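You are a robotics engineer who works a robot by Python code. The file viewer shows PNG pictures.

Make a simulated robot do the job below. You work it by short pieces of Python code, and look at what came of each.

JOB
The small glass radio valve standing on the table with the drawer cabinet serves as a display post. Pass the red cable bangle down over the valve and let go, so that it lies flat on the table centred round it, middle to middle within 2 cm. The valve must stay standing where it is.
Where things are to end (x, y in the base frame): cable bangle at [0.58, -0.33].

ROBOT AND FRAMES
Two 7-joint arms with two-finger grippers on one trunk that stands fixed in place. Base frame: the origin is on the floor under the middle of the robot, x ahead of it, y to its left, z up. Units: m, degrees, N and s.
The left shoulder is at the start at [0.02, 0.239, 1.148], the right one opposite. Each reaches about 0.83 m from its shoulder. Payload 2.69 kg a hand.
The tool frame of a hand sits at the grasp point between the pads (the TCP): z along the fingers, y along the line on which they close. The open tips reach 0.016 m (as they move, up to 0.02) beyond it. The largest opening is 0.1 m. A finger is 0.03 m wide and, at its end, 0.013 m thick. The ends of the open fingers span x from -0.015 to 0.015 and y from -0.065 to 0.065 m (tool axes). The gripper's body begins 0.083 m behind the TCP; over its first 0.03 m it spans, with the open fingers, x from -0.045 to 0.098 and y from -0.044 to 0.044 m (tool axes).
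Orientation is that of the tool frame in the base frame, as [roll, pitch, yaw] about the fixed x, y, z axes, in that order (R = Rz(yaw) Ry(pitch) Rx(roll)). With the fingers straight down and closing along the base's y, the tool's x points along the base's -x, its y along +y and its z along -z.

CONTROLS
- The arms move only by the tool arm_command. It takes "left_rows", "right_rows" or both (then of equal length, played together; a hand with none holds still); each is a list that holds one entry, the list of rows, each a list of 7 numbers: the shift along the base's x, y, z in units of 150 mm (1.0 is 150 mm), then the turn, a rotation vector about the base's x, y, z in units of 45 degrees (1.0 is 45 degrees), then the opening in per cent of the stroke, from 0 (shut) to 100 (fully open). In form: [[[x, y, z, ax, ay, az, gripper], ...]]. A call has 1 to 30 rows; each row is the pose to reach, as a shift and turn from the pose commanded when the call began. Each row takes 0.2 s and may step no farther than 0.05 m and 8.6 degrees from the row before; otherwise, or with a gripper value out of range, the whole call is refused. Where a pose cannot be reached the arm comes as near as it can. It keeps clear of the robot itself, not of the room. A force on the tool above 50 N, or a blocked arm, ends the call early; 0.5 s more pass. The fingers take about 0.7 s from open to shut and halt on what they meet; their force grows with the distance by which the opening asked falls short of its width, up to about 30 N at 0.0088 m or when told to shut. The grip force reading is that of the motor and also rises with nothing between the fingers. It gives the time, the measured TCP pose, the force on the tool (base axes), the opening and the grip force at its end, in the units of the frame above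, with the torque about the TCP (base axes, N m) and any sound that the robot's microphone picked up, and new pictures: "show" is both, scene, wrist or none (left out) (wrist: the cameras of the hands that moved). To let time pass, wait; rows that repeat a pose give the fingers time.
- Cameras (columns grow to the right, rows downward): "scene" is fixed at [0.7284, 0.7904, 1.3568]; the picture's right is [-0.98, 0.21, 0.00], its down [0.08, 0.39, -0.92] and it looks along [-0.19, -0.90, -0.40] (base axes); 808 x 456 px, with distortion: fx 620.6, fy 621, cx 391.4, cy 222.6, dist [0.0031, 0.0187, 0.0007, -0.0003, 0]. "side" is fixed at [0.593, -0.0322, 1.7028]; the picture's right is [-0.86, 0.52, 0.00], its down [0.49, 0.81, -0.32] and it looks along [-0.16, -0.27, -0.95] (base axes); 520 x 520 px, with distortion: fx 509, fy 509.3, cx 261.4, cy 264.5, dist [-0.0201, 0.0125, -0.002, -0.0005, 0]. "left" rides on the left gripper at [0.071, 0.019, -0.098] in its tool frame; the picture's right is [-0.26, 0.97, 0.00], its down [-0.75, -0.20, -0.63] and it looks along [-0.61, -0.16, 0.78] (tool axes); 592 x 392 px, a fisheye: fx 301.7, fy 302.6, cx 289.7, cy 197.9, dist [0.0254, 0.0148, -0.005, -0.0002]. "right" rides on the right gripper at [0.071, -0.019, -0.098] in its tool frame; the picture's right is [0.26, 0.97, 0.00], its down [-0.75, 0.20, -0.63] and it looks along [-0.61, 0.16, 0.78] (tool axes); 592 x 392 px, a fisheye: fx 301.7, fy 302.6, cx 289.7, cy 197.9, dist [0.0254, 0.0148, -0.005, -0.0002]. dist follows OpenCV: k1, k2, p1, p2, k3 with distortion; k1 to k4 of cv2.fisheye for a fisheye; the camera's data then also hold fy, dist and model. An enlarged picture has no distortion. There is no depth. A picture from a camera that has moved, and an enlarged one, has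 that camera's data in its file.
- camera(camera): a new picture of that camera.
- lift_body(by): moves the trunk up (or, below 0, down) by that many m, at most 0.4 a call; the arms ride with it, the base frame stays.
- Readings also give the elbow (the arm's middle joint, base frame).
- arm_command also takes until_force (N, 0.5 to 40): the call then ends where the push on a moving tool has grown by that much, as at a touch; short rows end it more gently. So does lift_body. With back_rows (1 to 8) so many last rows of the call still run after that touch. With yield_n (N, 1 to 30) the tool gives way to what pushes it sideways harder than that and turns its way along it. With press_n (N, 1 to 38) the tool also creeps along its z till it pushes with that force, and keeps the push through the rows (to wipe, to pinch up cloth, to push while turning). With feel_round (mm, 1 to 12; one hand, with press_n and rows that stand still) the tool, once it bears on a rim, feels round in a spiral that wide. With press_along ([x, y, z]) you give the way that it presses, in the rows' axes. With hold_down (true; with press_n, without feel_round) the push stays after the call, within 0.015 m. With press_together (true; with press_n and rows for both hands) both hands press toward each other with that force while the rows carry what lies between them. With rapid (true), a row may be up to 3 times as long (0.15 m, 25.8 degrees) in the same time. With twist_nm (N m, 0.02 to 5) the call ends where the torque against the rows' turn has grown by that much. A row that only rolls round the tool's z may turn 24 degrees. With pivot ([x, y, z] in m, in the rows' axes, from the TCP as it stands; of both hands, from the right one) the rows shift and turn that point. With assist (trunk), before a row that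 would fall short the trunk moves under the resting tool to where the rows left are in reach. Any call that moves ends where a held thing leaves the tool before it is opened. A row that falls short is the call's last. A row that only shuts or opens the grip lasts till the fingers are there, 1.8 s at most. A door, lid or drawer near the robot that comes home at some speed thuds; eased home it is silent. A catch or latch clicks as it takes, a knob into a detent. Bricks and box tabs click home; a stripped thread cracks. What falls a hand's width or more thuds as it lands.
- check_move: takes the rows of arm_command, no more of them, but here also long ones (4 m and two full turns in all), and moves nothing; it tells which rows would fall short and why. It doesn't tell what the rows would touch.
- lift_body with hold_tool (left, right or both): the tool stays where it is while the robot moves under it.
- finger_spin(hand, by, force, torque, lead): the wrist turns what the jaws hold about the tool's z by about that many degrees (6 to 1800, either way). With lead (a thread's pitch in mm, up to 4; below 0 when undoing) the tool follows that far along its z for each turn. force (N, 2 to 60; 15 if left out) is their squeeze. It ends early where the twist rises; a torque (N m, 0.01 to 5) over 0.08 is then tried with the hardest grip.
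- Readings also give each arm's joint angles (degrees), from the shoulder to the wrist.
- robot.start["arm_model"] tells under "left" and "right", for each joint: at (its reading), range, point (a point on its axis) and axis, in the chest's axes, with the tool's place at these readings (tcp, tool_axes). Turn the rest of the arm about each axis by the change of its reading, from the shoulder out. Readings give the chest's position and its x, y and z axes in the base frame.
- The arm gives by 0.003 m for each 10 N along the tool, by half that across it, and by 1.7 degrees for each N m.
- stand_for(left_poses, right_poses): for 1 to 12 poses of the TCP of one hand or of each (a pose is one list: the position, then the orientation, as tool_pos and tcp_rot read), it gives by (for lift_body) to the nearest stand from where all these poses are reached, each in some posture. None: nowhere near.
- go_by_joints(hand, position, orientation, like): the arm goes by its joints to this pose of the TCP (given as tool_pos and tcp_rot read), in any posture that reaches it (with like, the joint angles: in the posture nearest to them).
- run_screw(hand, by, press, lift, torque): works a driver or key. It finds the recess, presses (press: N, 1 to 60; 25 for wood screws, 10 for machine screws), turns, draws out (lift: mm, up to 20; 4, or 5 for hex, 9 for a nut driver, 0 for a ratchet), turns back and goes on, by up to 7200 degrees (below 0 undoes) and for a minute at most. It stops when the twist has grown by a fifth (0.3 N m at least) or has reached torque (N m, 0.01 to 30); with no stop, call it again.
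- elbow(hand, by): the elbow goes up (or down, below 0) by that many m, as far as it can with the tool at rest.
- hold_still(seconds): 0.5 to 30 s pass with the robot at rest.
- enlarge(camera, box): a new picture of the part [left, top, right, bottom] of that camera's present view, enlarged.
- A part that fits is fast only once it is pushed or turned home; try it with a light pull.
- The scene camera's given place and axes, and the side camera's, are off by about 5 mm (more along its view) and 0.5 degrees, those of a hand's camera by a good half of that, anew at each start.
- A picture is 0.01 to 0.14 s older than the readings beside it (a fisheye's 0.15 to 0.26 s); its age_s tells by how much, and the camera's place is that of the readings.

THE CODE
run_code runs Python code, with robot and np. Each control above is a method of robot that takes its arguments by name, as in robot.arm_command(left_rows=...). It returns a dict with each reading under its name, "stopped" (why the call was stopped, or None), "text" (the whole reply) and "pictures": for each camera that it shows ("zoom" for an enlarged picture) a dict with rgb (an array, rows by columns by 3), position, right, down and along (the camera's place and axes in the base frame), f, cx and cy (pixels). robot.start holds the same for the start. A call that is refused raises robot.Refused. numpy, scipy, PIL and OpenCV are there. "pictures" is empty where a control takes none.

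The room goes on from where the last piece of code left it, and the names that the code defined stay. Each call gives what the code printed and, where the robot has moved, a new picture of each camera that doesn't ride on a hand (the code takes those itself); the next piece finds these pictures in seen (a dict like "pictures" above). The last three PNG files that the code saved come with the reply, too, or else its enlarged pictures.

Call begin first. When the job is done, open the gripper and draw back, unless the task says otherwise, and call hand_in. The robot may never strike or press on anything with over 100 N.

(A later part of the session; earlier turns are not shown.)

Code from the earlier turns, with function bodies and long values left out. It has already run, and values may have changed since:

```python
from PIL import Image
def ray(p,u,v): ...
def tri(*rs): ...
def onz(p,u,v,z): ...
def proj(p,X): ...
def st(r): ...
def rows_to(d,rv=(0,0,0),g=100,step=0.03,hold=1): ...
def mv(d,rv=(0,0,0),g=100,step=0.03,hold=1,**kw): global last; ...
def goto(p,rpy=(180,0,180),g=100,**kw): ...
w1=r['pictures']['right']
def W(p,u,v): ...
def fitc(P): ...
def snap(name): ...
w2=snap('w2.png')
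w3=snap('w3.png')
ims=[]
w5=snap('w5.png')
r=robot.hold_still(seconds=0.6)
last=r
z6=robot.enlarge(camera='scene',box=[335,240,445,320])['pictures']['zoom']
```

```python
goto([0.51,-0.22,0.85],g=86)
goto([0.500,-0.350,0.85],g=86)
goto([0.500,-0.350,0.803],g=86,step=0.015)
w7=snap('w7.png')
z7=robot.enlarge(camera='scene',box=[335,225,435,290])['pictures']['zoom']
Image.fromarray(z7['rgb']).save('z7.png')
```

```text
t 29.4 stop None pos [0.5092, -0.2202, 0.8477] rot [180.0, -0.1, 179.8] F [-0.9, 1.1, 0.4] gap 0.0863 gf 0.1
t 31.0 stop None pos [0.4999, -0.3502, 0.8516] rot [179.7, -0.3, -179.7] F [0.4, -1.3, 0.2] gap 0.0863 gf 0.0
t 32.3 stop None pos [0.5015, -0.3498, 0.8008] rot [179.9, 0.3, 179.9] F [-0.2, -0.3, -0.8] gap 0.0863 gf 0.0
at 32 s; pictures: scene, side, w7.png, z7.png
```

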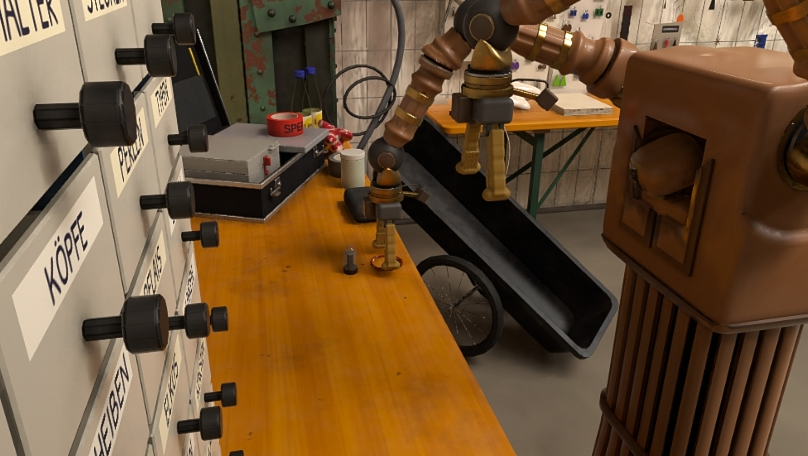

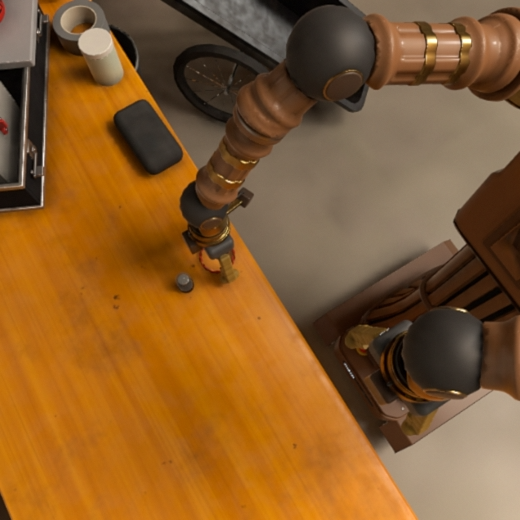

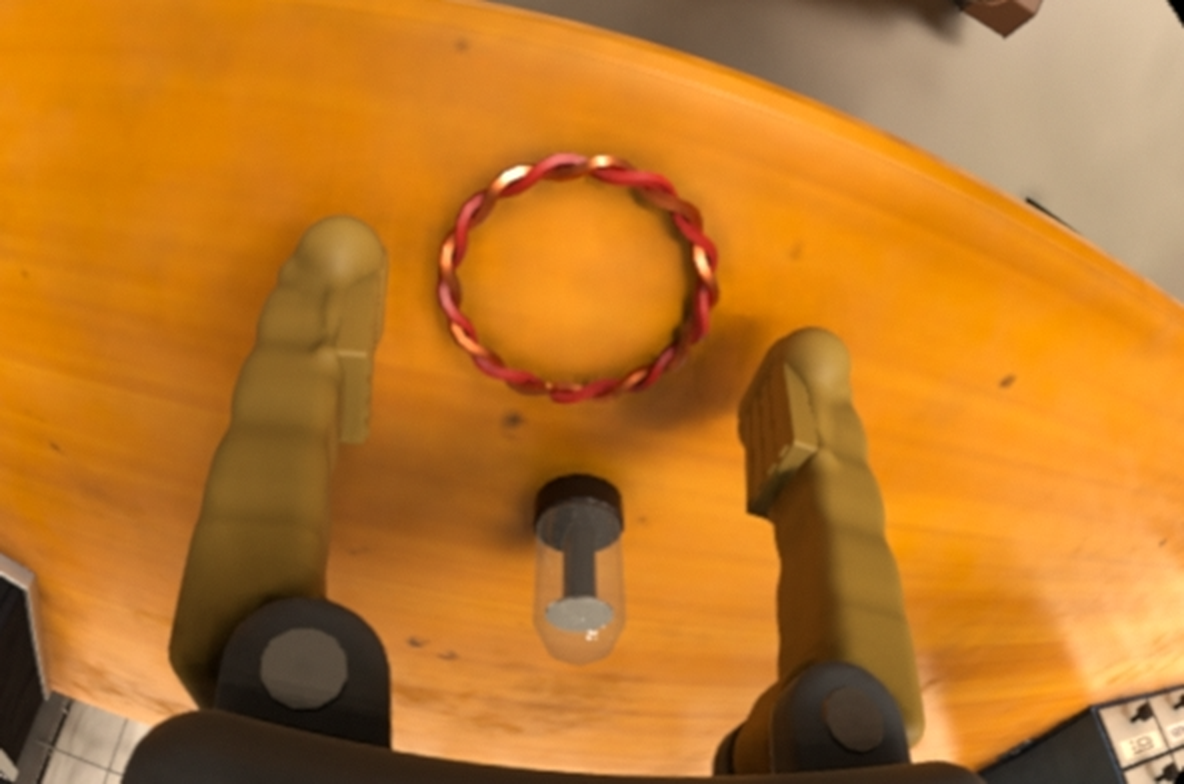

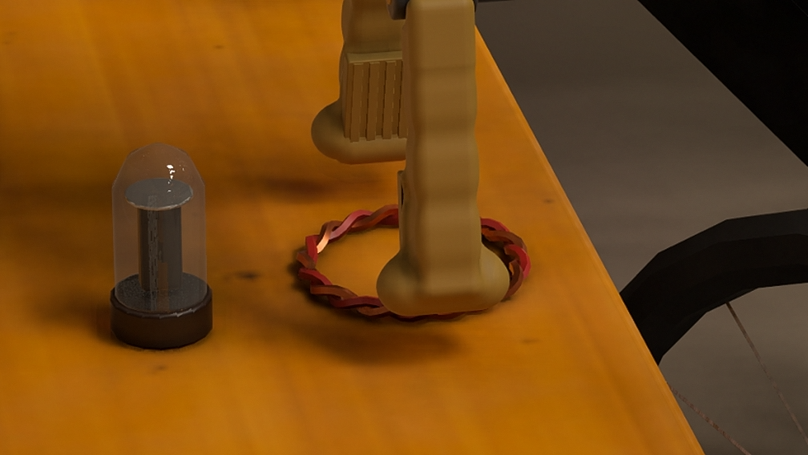

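```python
outer=[(570,153),(438,285),(719,280),(570,403),(670,178),(470,197),(690,355),(480,373)]
P=np.array([onz(w7,(u-.5)/2,(v-.5)/2,0.773) for u,v in outer]);print(fitc(P))
print('disc',tri(W(w1,600,455),W(w3,781,251),W(w5,143,508),W(w7,579,613)))
print('ring',tri(W(w1,600,204),W(w2,635,203),W(w3,529,155)))
goto([0.4995,-0.350,0.794],g=86,step=0.004,hold=2)
goto([0.4995,-0.350,0.7903],g=86,step=0.002,hold=3)
```

```text
(array([ 0.5002, -0.3506]), np.float64(0.034873061674645205))
disc (array([ 0.5795, -0.3295,  0.8122]), [0.0009681145832819792, 0.0015459616932133689, 0.0013743812620341483, 0.0011841301293144505])
ring (array([ 0.5001, -0.3503,  0.7691]), [0.00035502107016922255, 0.0006660275442451278, 0.0009217800775557522])
t 33.1 stop None pos [0.4988, -0.3502, 0.7951] rot [-179.7, 0.3, 179.8] F [-0.2, -1.1, -0.1] gap 0.0863 gf 0.0
t 34.4 stop None pos [0.4999, -0.3506, 0.7904] rot [-179.9, -0.3, -179.8] F [-0.1, 0.3, -0.1] gap 0.0863 gf 0.0
at 34 s; pictures: scene, side
```

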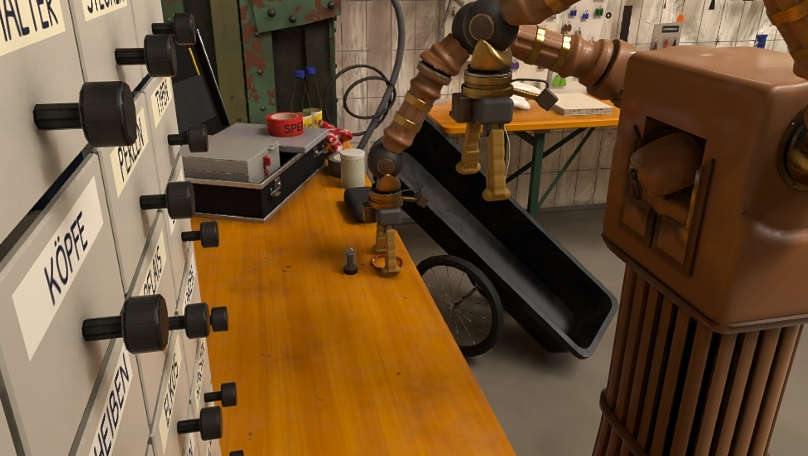

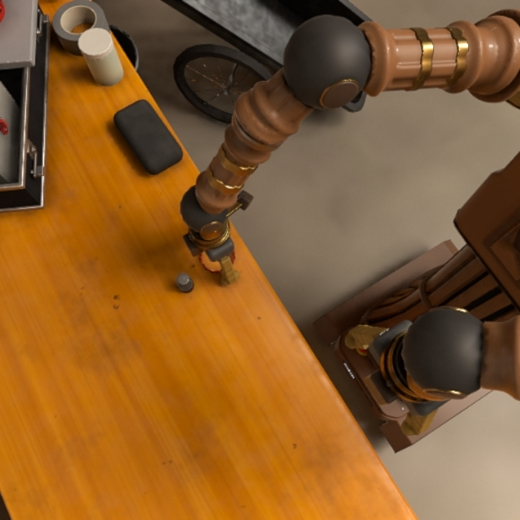

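```python
mv([0,0,-0.0006],g=78,hold=3)
for g in (73,69.5,66,62.5,59):
    mv([0,0,0],g=g,hold=2); G=g
    if last['right_grip_force']>5: break
w8=snap('w8.png')
z8=robot.enlarge(camera='scene',box=[335,225,435,290])['pictures']['zoom']
Image.fromarray(z8['rgb']).save('z8.png')
```

```text
t 35.6 stop None pos [0.4999, -0.3508, 0.7883] rot [-179.9, -0.3, -179.8] F [-0.5, 0.4, 0.0] gap 0.0782 gf 0.2
t 36.6 stop None pos [0.4996, -0.3497, 0.7897] rot [-180.0, -0.4, -179.7] F [0.1, -0.2, 0.0] gap 0.0733 gf 0.1
t 37.4 stop None pos [0.4994, -0.3492, 0.79] rot [-180.0, -0.5, -179.7] F [0.1, 0.6, 1.9] gap 0.0696 gf 0.6
t 38.4 stop None pos [0.5003, -0.3509, 0.7949] rot [-179.4, -0.2, -179.7] F [-1.7, 1.3, 11.3] gap 0.0669 gf 3.1
t 39.4 stop None pos [0.5, -0.3508, 0.7937] rot [-179.4, -0.1, -179.7] F [0.1, 1.4, 11.6] gap 0.0658 gf 8.3
at 39 s; pictures: scene, side, w8.png, z8.png
```

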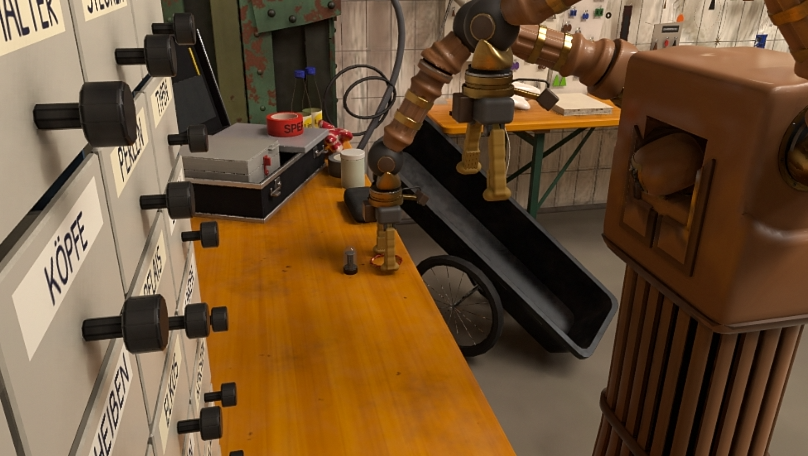

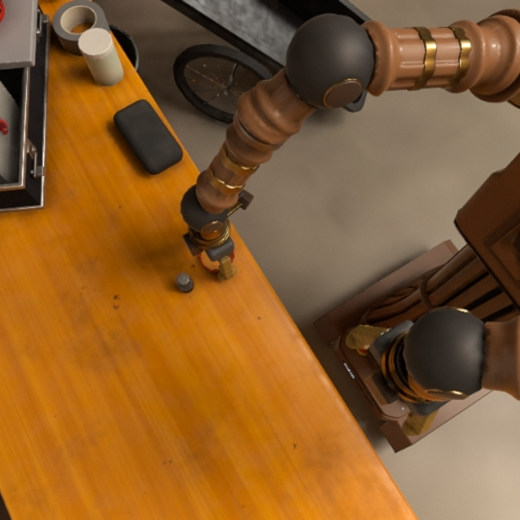

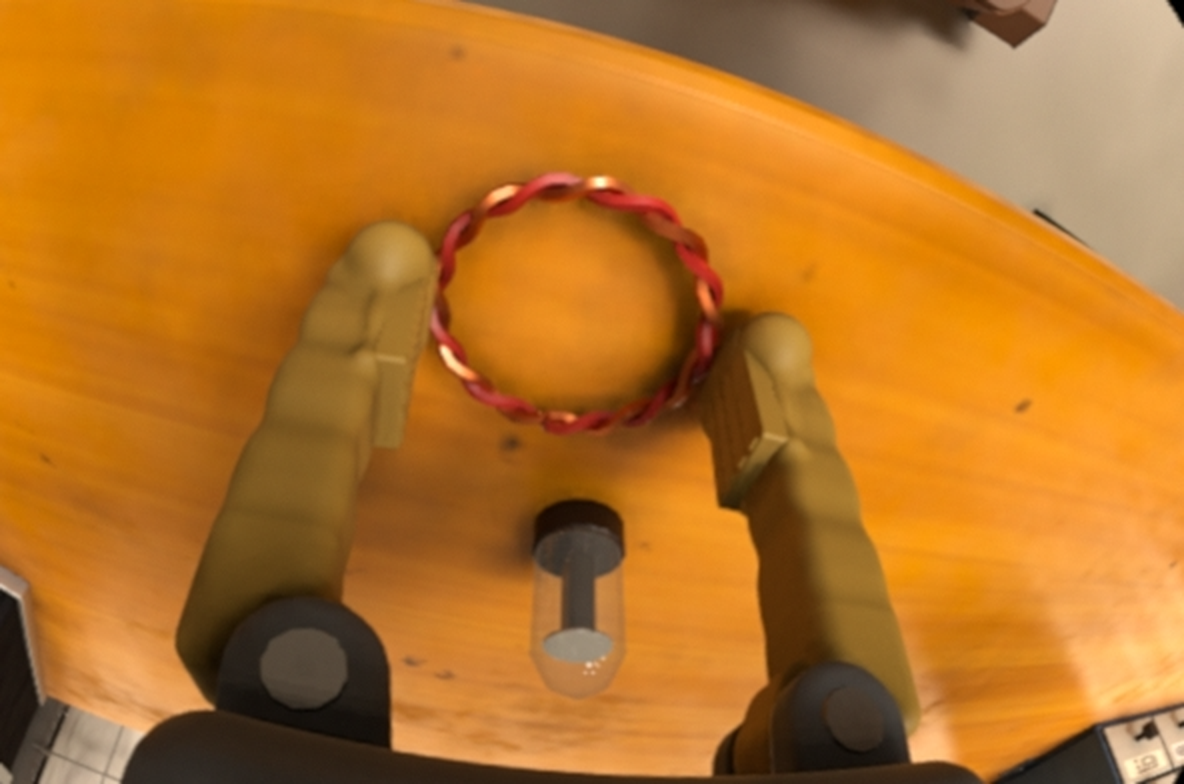

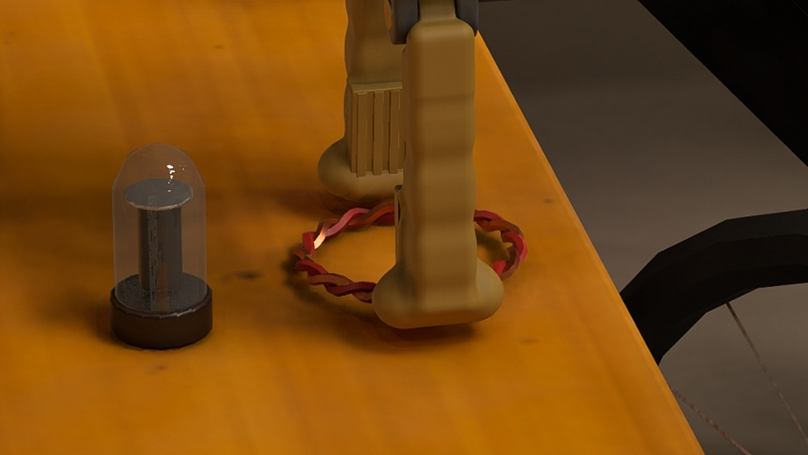

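```python
print(last['text'])
za=robot.enlarge(camera='right',box=[170,70,420,240])['pictures']['zoom']
zb=robot.enlarge(camera='side',box=[180,220,260,300])['pictures']['zoom']
zc=robot.enlarge(camera='scene',box=[360,238,415,280])['pictures']['zoom']
Image.fromarray(za['rgb']).resize((1184,784),Image.LANCZOS).save('za.png');Image.fromarray(zb['rgb']).save('zb.png');Image.fromarray(zc['rgb'][100:400,200:620]).resize((1260,900),Image.LANCZOS).save('zc.png')
```

```text
t: 39.4
left_tool_pos: [0.4294, -0.0047, 1.0772]
left_tcp_rot: [180.0, -0.1, 180.0]
left_contact_force: [0.1, -0.4, 0.4]
left_mean force: [-0.09, 0.06, 0.08]
left_wrist_torque: [0.01, 0.01, 0.0]
left_finger_gap: 0.1001
left_grip_force: 0.1
left_joint angles: [150.2, -9.6, 35.2, 90.1, -11.9, -60.1, 41.0]
left_elbow: [0.1967, 0.1674, 1.4066]
right_tool_pos: [0.5, -0.3508, 0.7937]
right_tcp_rot: [-179.4, -0.1, -179.7]
right_contact_force: [0.1, 1.4, 11.6]
right_mean force: [-0.74, 1.43, 12.09]
right_wrist_torque: [-0.39, 0.0, -0.02]
right_finger_gap: 0.0658
right_grip_force: 8.3
right_joint angles: [115.0, 13.5, -3.9, 85.1, -5.2, -28.2, -9.6]
right_elbow: [0.3147, -0.315, 1.2569]
right joints allow a turn about the tool's z of: [220.0, -200.0]
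trunk travel left (down, up): [-0.375, 0.315]
chest position: [0.0193, 0.0007, 1.1482]
chest axes: [[0.9999, 0.0, -0.0166], [0.0, 1.0, -0.0006], [0.0166, 0.0006, 0.9999]]
at 39 s; pictures: za.png, zb.png, zc.png
```

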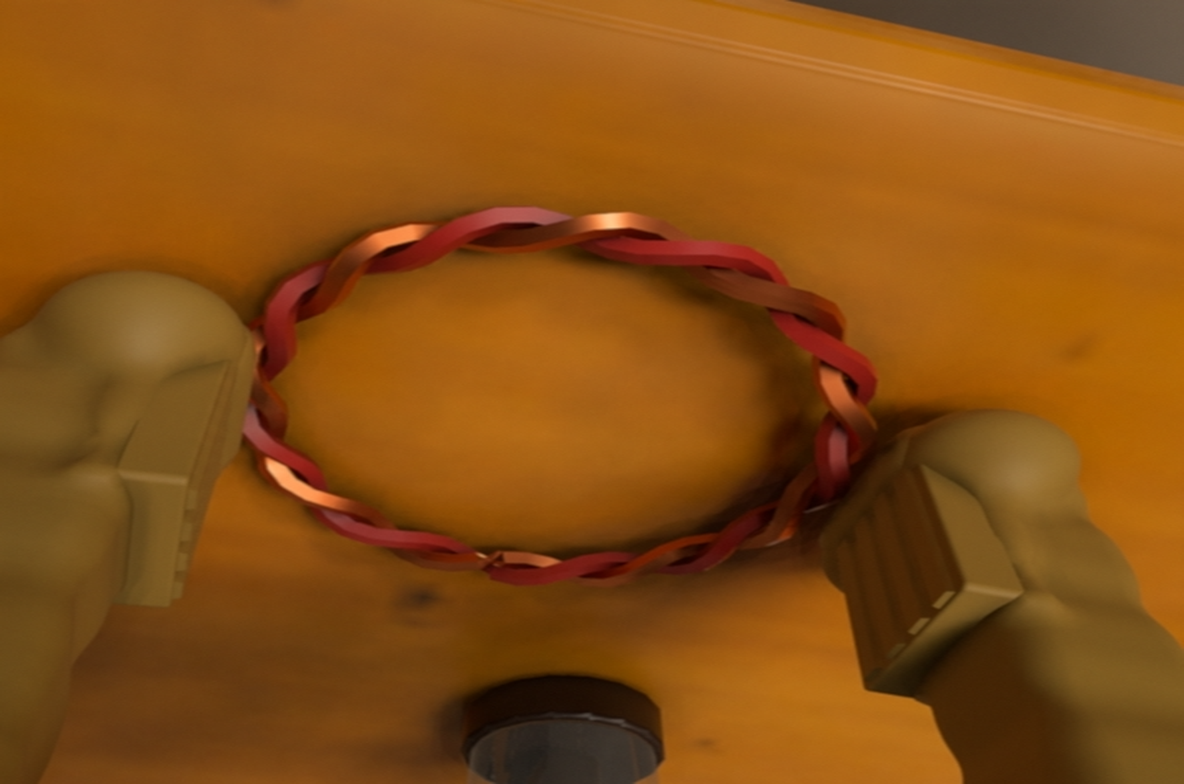

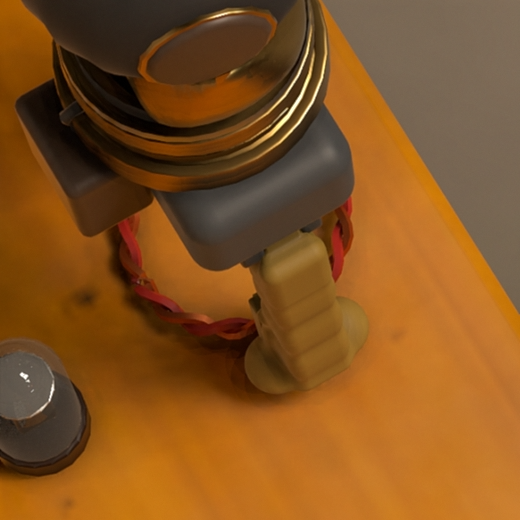

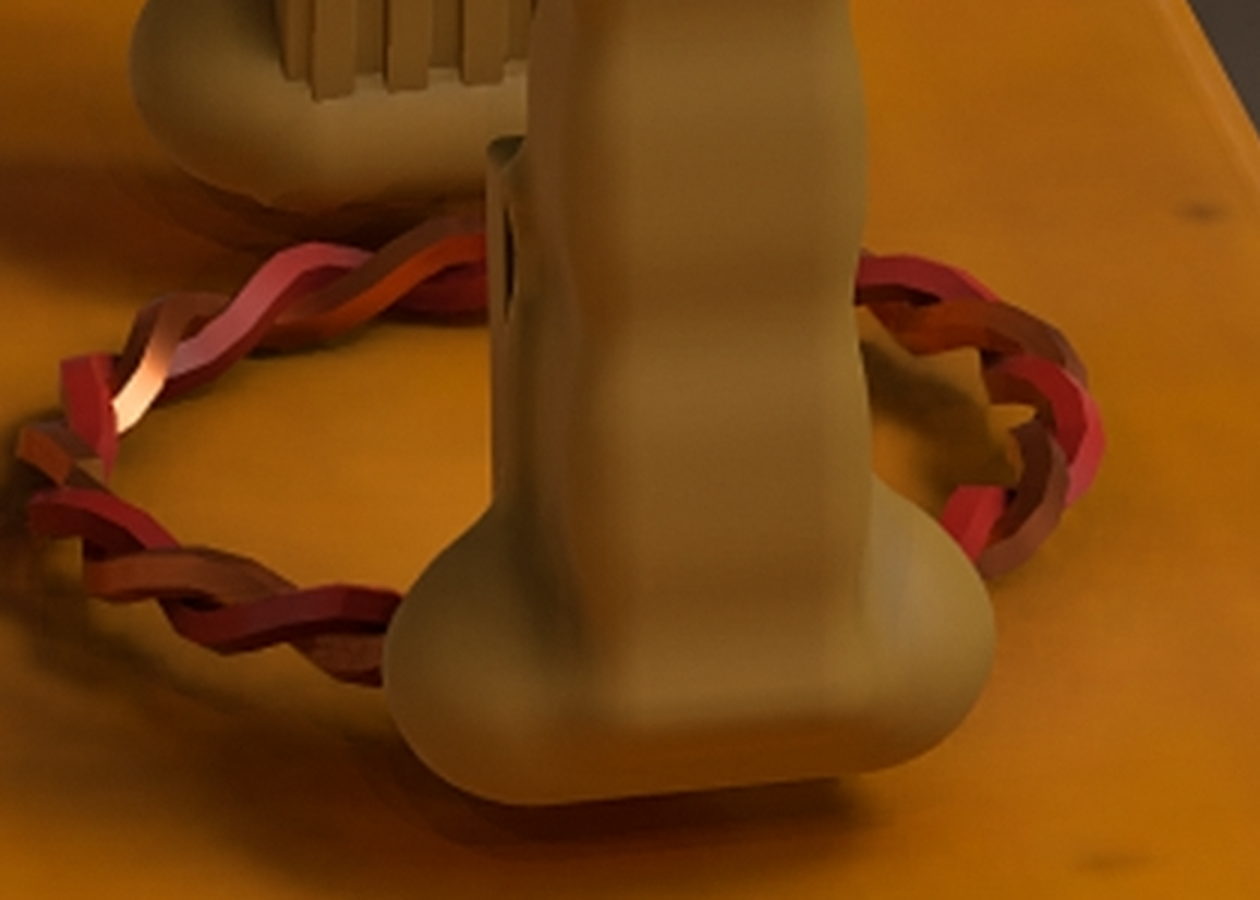

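```python
mv([0,0,0.002],g=66,hold=2)
mv([0,0,0],g=70,hold=2)
mv([0,0,0],g=80,hold=2)
w9=snap('w9.png')
def zoomring(name,box=[360,238,415,280]):
    z=robot.enlarge(camera='scene',box=box)['pictures']['zoom']
    Image.fromarray(z['rgb'][60:400,170:650]).resize((1200,850),Image.LANCZOS).save(name);return z
zoomring('zc.png');
```

```text
t 40.1 stop None pos [0.4994, -0.3519, 0.7945] rot [-179.2, -0.1, -179.8] F [-0.1, -1.8, 8.2] gap 0.0662 gf 1.3
t 41.4 stop None pos [0.4991, -0.3521, 0.7947] rot [-179.6, -0.1, -179.8] F [-1.0, 0.5, -0.8] gap 0.0703 gf 0.1
t 42.4 stop None pos [0.4991, -0.3516, 0.7947] rot [-179.1, -0.3, -179.7] F [-0.1, -0.9, 0.1] gap 0.0798 gf 0.0
at 42 s; pictures: scene, side, w9.png, zc.png
```

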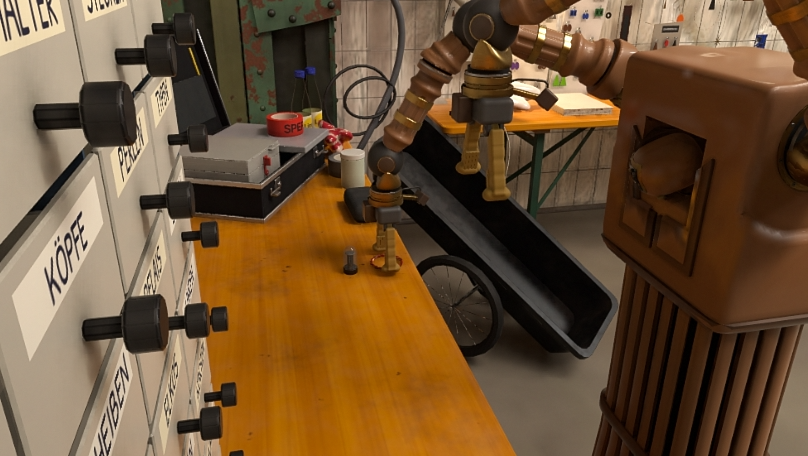

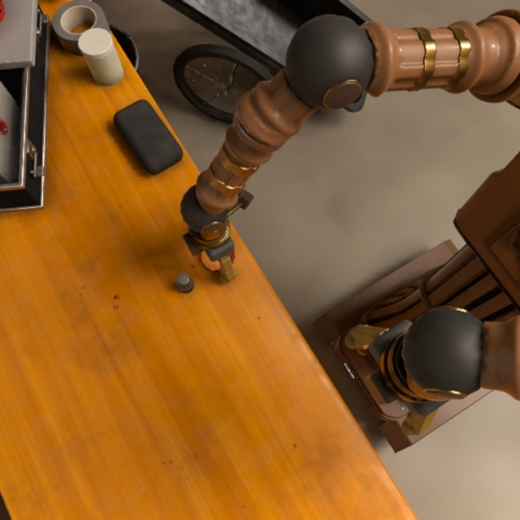

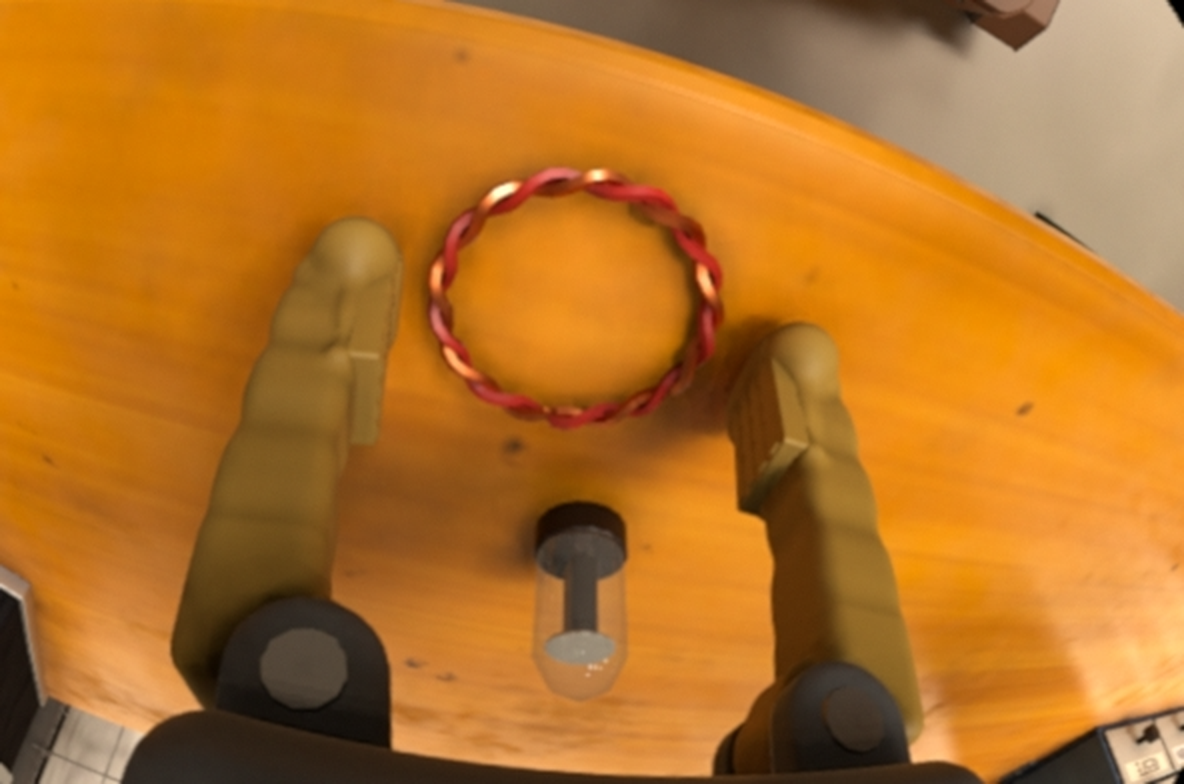

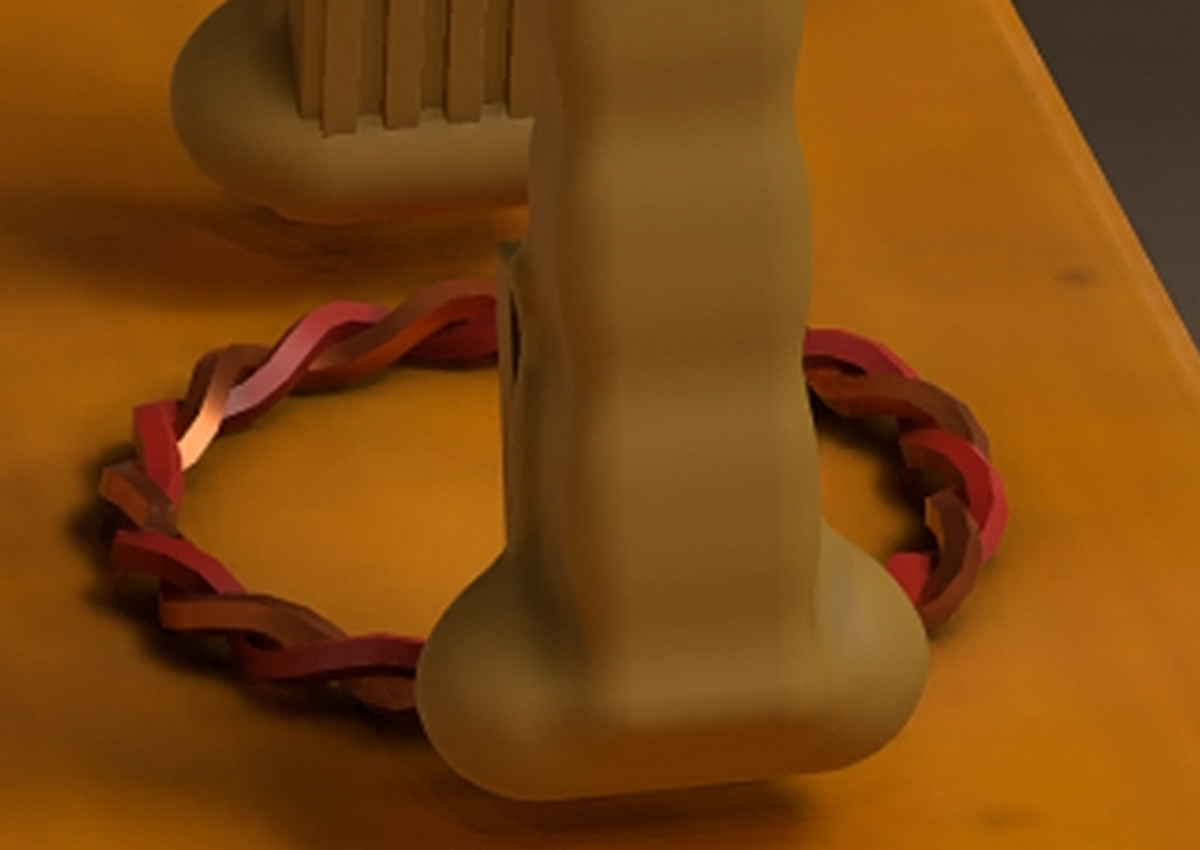

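```python
def ringfit(p,z=0.773,roi=None):
    im=p['rgb'].astype(int);R_,G_,B_=im[...,0],im[...,1],im[...,2]
    m=(R_>90)&(G_<0.36*R_)&(B_>0.6*G_)
    vs,us=np.nonzero(m)
    P=np.array([onz(p,u,v,z) for u,v in zip(us,vs)])
    c0=np.array(roi if roi is not None else last['right_tool_pos'][:2])
    P=P[np.linalg.norm(P[:,:2]-c0,axis=1)<0.055]
    for _ in range(3):
        c,r=fitc(P);e=np.abs(np.linalg.norm(P[:,:2]-c,axis=1)-r);P=P[e<0.005]
    return c,r,len(P)
print(ringfit(w9),ringfit(w7))
goto([0.4995,-0.3505,0.793],g=76,step=0.002,hold=3)
for i in range(12):
    mv([0,0,-0.0008],g=76,hold=2)
    if last['right_mean force'][2]>3.5: break
print(last['right_wrist_torque'],last['right_mean force'])
```

```text
(array([ 0.5009, -0.3517]), np.float64(0.03195716644996276), 799) (array([ 0.4999, -0.3505]), np.float64(0.031351473778804505), 718)
t 43.4 stop None pos [0.5001, -0.3486, 0.79] rot [179.2, 0.0, 179.8] F [0.7, -1.3, 2.1] gap 0.076 gf 0.7
t 44.1 stop None pos [0.5, -0.3484, 0.7897] rot [179.2, 0.0, 179.8] F [0.5, 0.2, 0.8] gap 0.076 gf 0.4
t 44.8 stop None pos [0.5002, -0.3488, 0.7896] rot [179.1, -0.1, 179.6] F [-1.1, 2.2, 2.5] gap 0.0758 gf 0.1
t 45.5 stop None pos [0.4999, -0.3497, 0.7904] rot [179.4, -0.1, 179.6] F [-0.4, -0.3, 4.7] gap 0.0758 gf 0.2
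[-0.21, 0.01, -0.02] [-0.37, -0.46, 4.88]
at 46 s; pictures: scene, side
```

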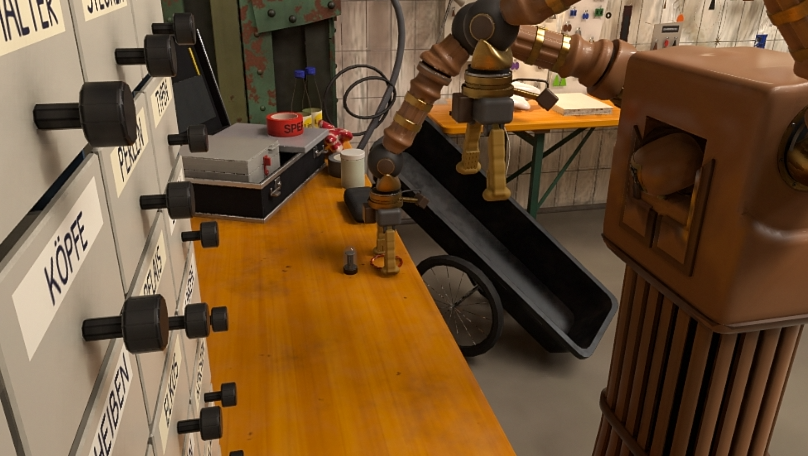

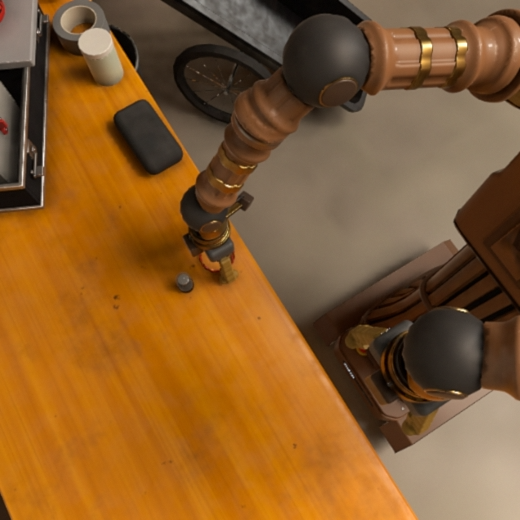

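```python
def fm(): print('   meanF',last.get('right_mean force'),'T',last['right_wrist_torque'])
for i in range(4):
    mv([0,-0.0003,-0.0003],rv=(-0.4,0,0),g=76,hold=3);fm()
    if last['right_wrist_torque'][0]>-0.08: break
zoomring('zc.png');
w10=snap('w10.png')
```

```text
t 46.4 stop None pos [0.4996, -0.3498, 0.7903] rot [179.7, -0.1, -180.0] F [-0.5, 1.0, 4.9] gap 0.0755 gf 0.2
   meanF [-0.66, 1.61, 4.69] T [-0.18, 0.0, -0.04]
t 47.3 stop None pos [0.4997, -0.3498, 0.7901] rot [179.8, -0.1, 179.8] F [-1.9, 2.5, 5.2] gap 0.0755 gf 0.2
   meanF [-1.96, 2.4, 4.47] T [-0.18, 0.01, -0.05]
t 48.2 stop None pos [0.4997, -0.3498, 0.79] rot [-180.0, -0.1, 179.9] F [-2.4, 0.5, 5.2] gap 0.0755 gf 0.1
   meanF [-1.79, 1.31, 4.87] T [-0.04, 0.07, -0.03]
at 48 s; pictures: scene, side, zc.png, w10.png
```

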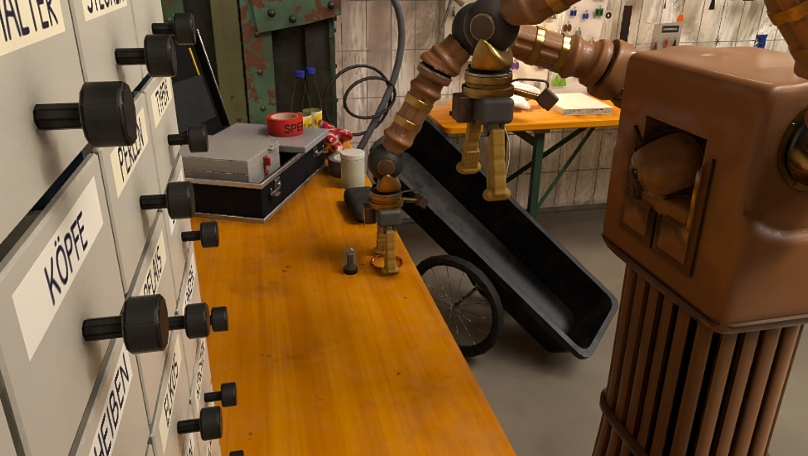

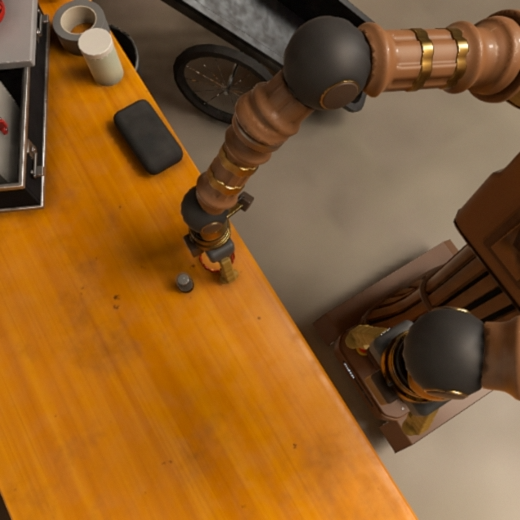

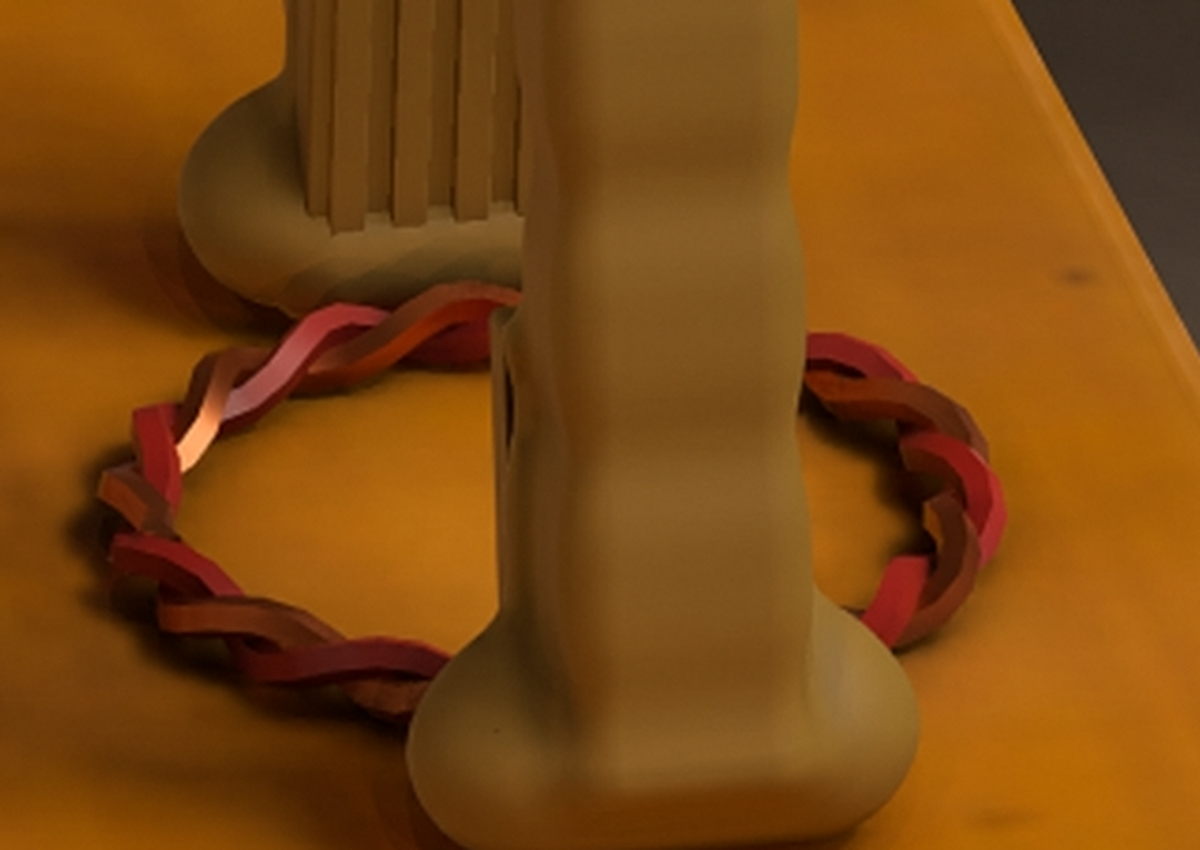

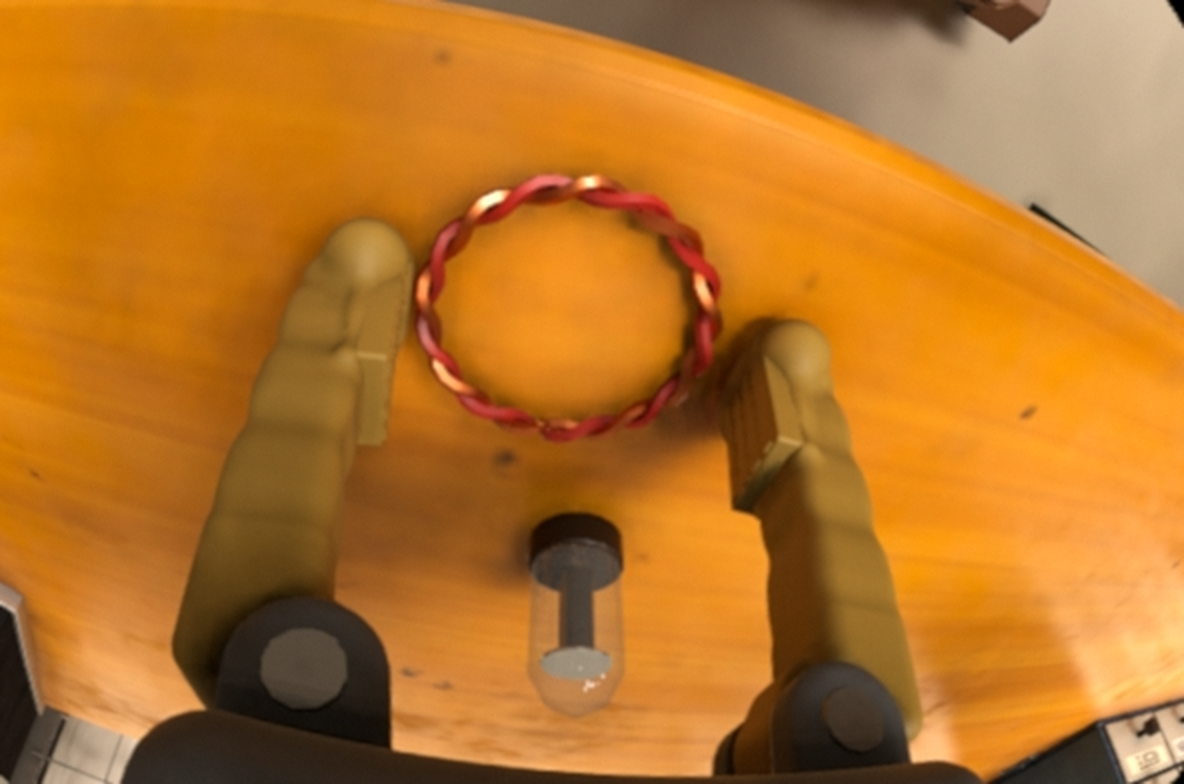

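```python
mv([0,-0.001,0],g=71.5,hold=3);fm()
mv([0,0,0],g=67.5,hold=3);fm()
zoomring('zc.png');
w11=snap('w11.png')
```

```text
t 49.1 stop None pos [0.4996, -0.3485, 0.7891] rot [-180.0, -0.2, 179.9] F [0.4, 5.2, 6.4] gap 0.0709 gf 0.0
   meanF [-0.87, 4.1, 6.15] T [-0.07, -0.03, 0.02]
t 50.1 stop None pos [0.5007, -0.3505, 0.7897] rot [179.9, -0.1, 179.9] F [0.3, -0.5, 8.3] gap 0.0683 gf 3.8
   meanF [-0.26, 0.01, 7.53] T [0.03, 0.0, -0.01]
at 50 s; pictures: scene, side, zc.png, w11.png
```

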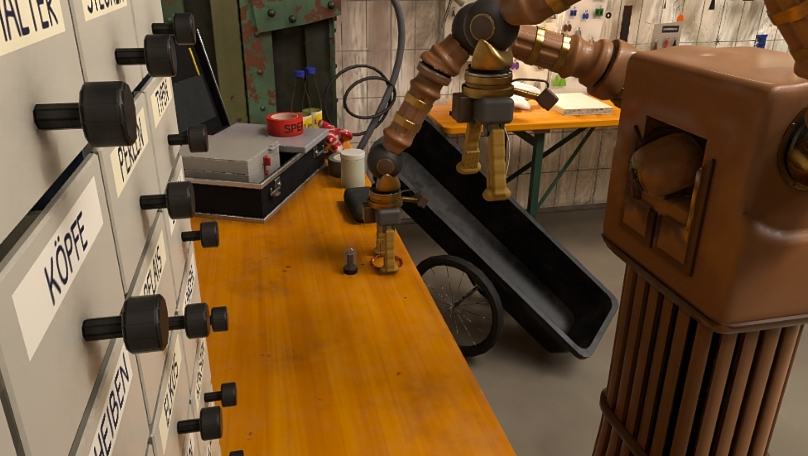

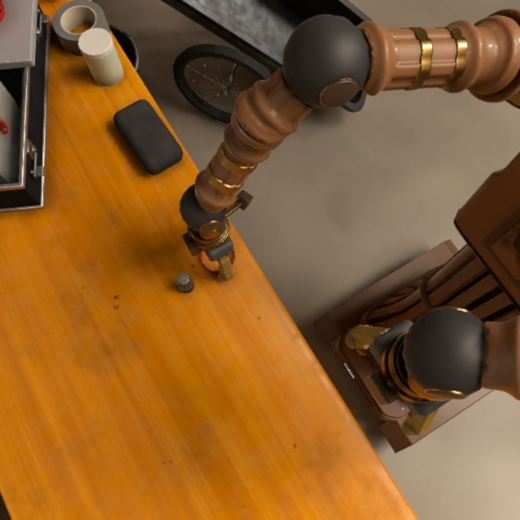

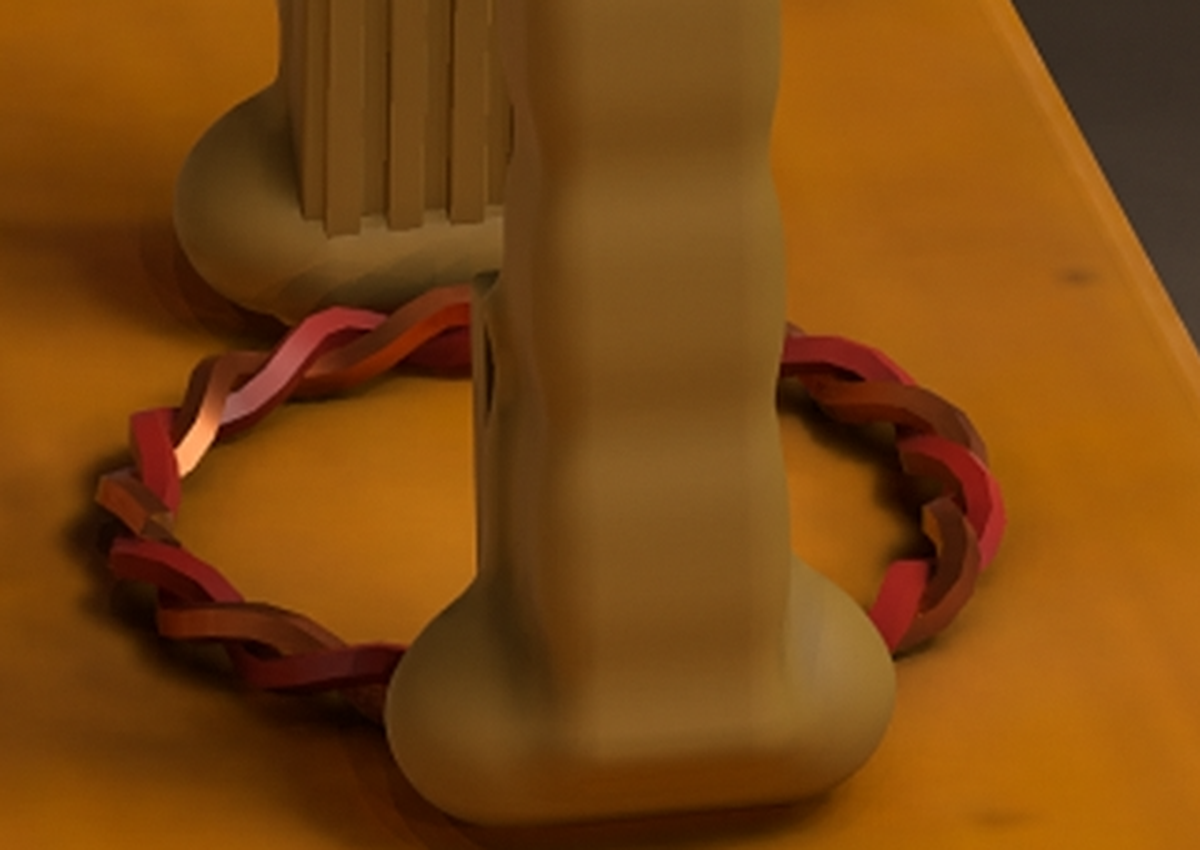

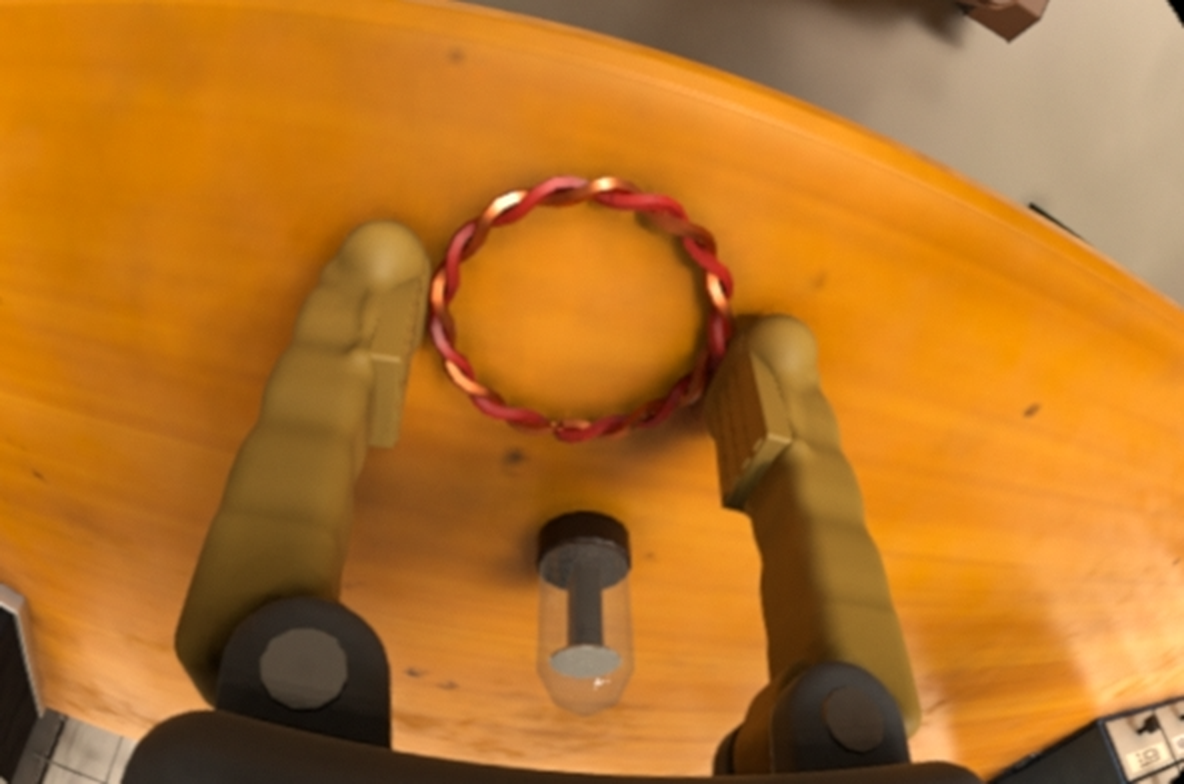

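```python
G=67.5
mv([0,0,0.012],g=G,step=0.002,hold=3);fm()
w12=snap('w12.png')
last=robot.hold_still(seconds=3);st(last)
zoomring('zc.png');
w13=snap('w13.png')
```

```text
t 52.0 stop None pos [0.4999, -0.3515, 0.7991] rot [180.0, -0.2, 179.9] F [0.8, 0.1, -0.4] gap 0.0689 gf 3.6
   meanF [-0.45, 0.12, -0.13] T [-0.01, 0.03, 0.02]
t 55.0 stop None pos [0.5, -0.3515, 0.799] rot [180.0, -0.2, 179.9] F [-0.4, 0.5, 0.2] gap 0.0689 gf 3.7
at 55 s; pictures: scene, side, w12.png, zc.png, w13.png
```

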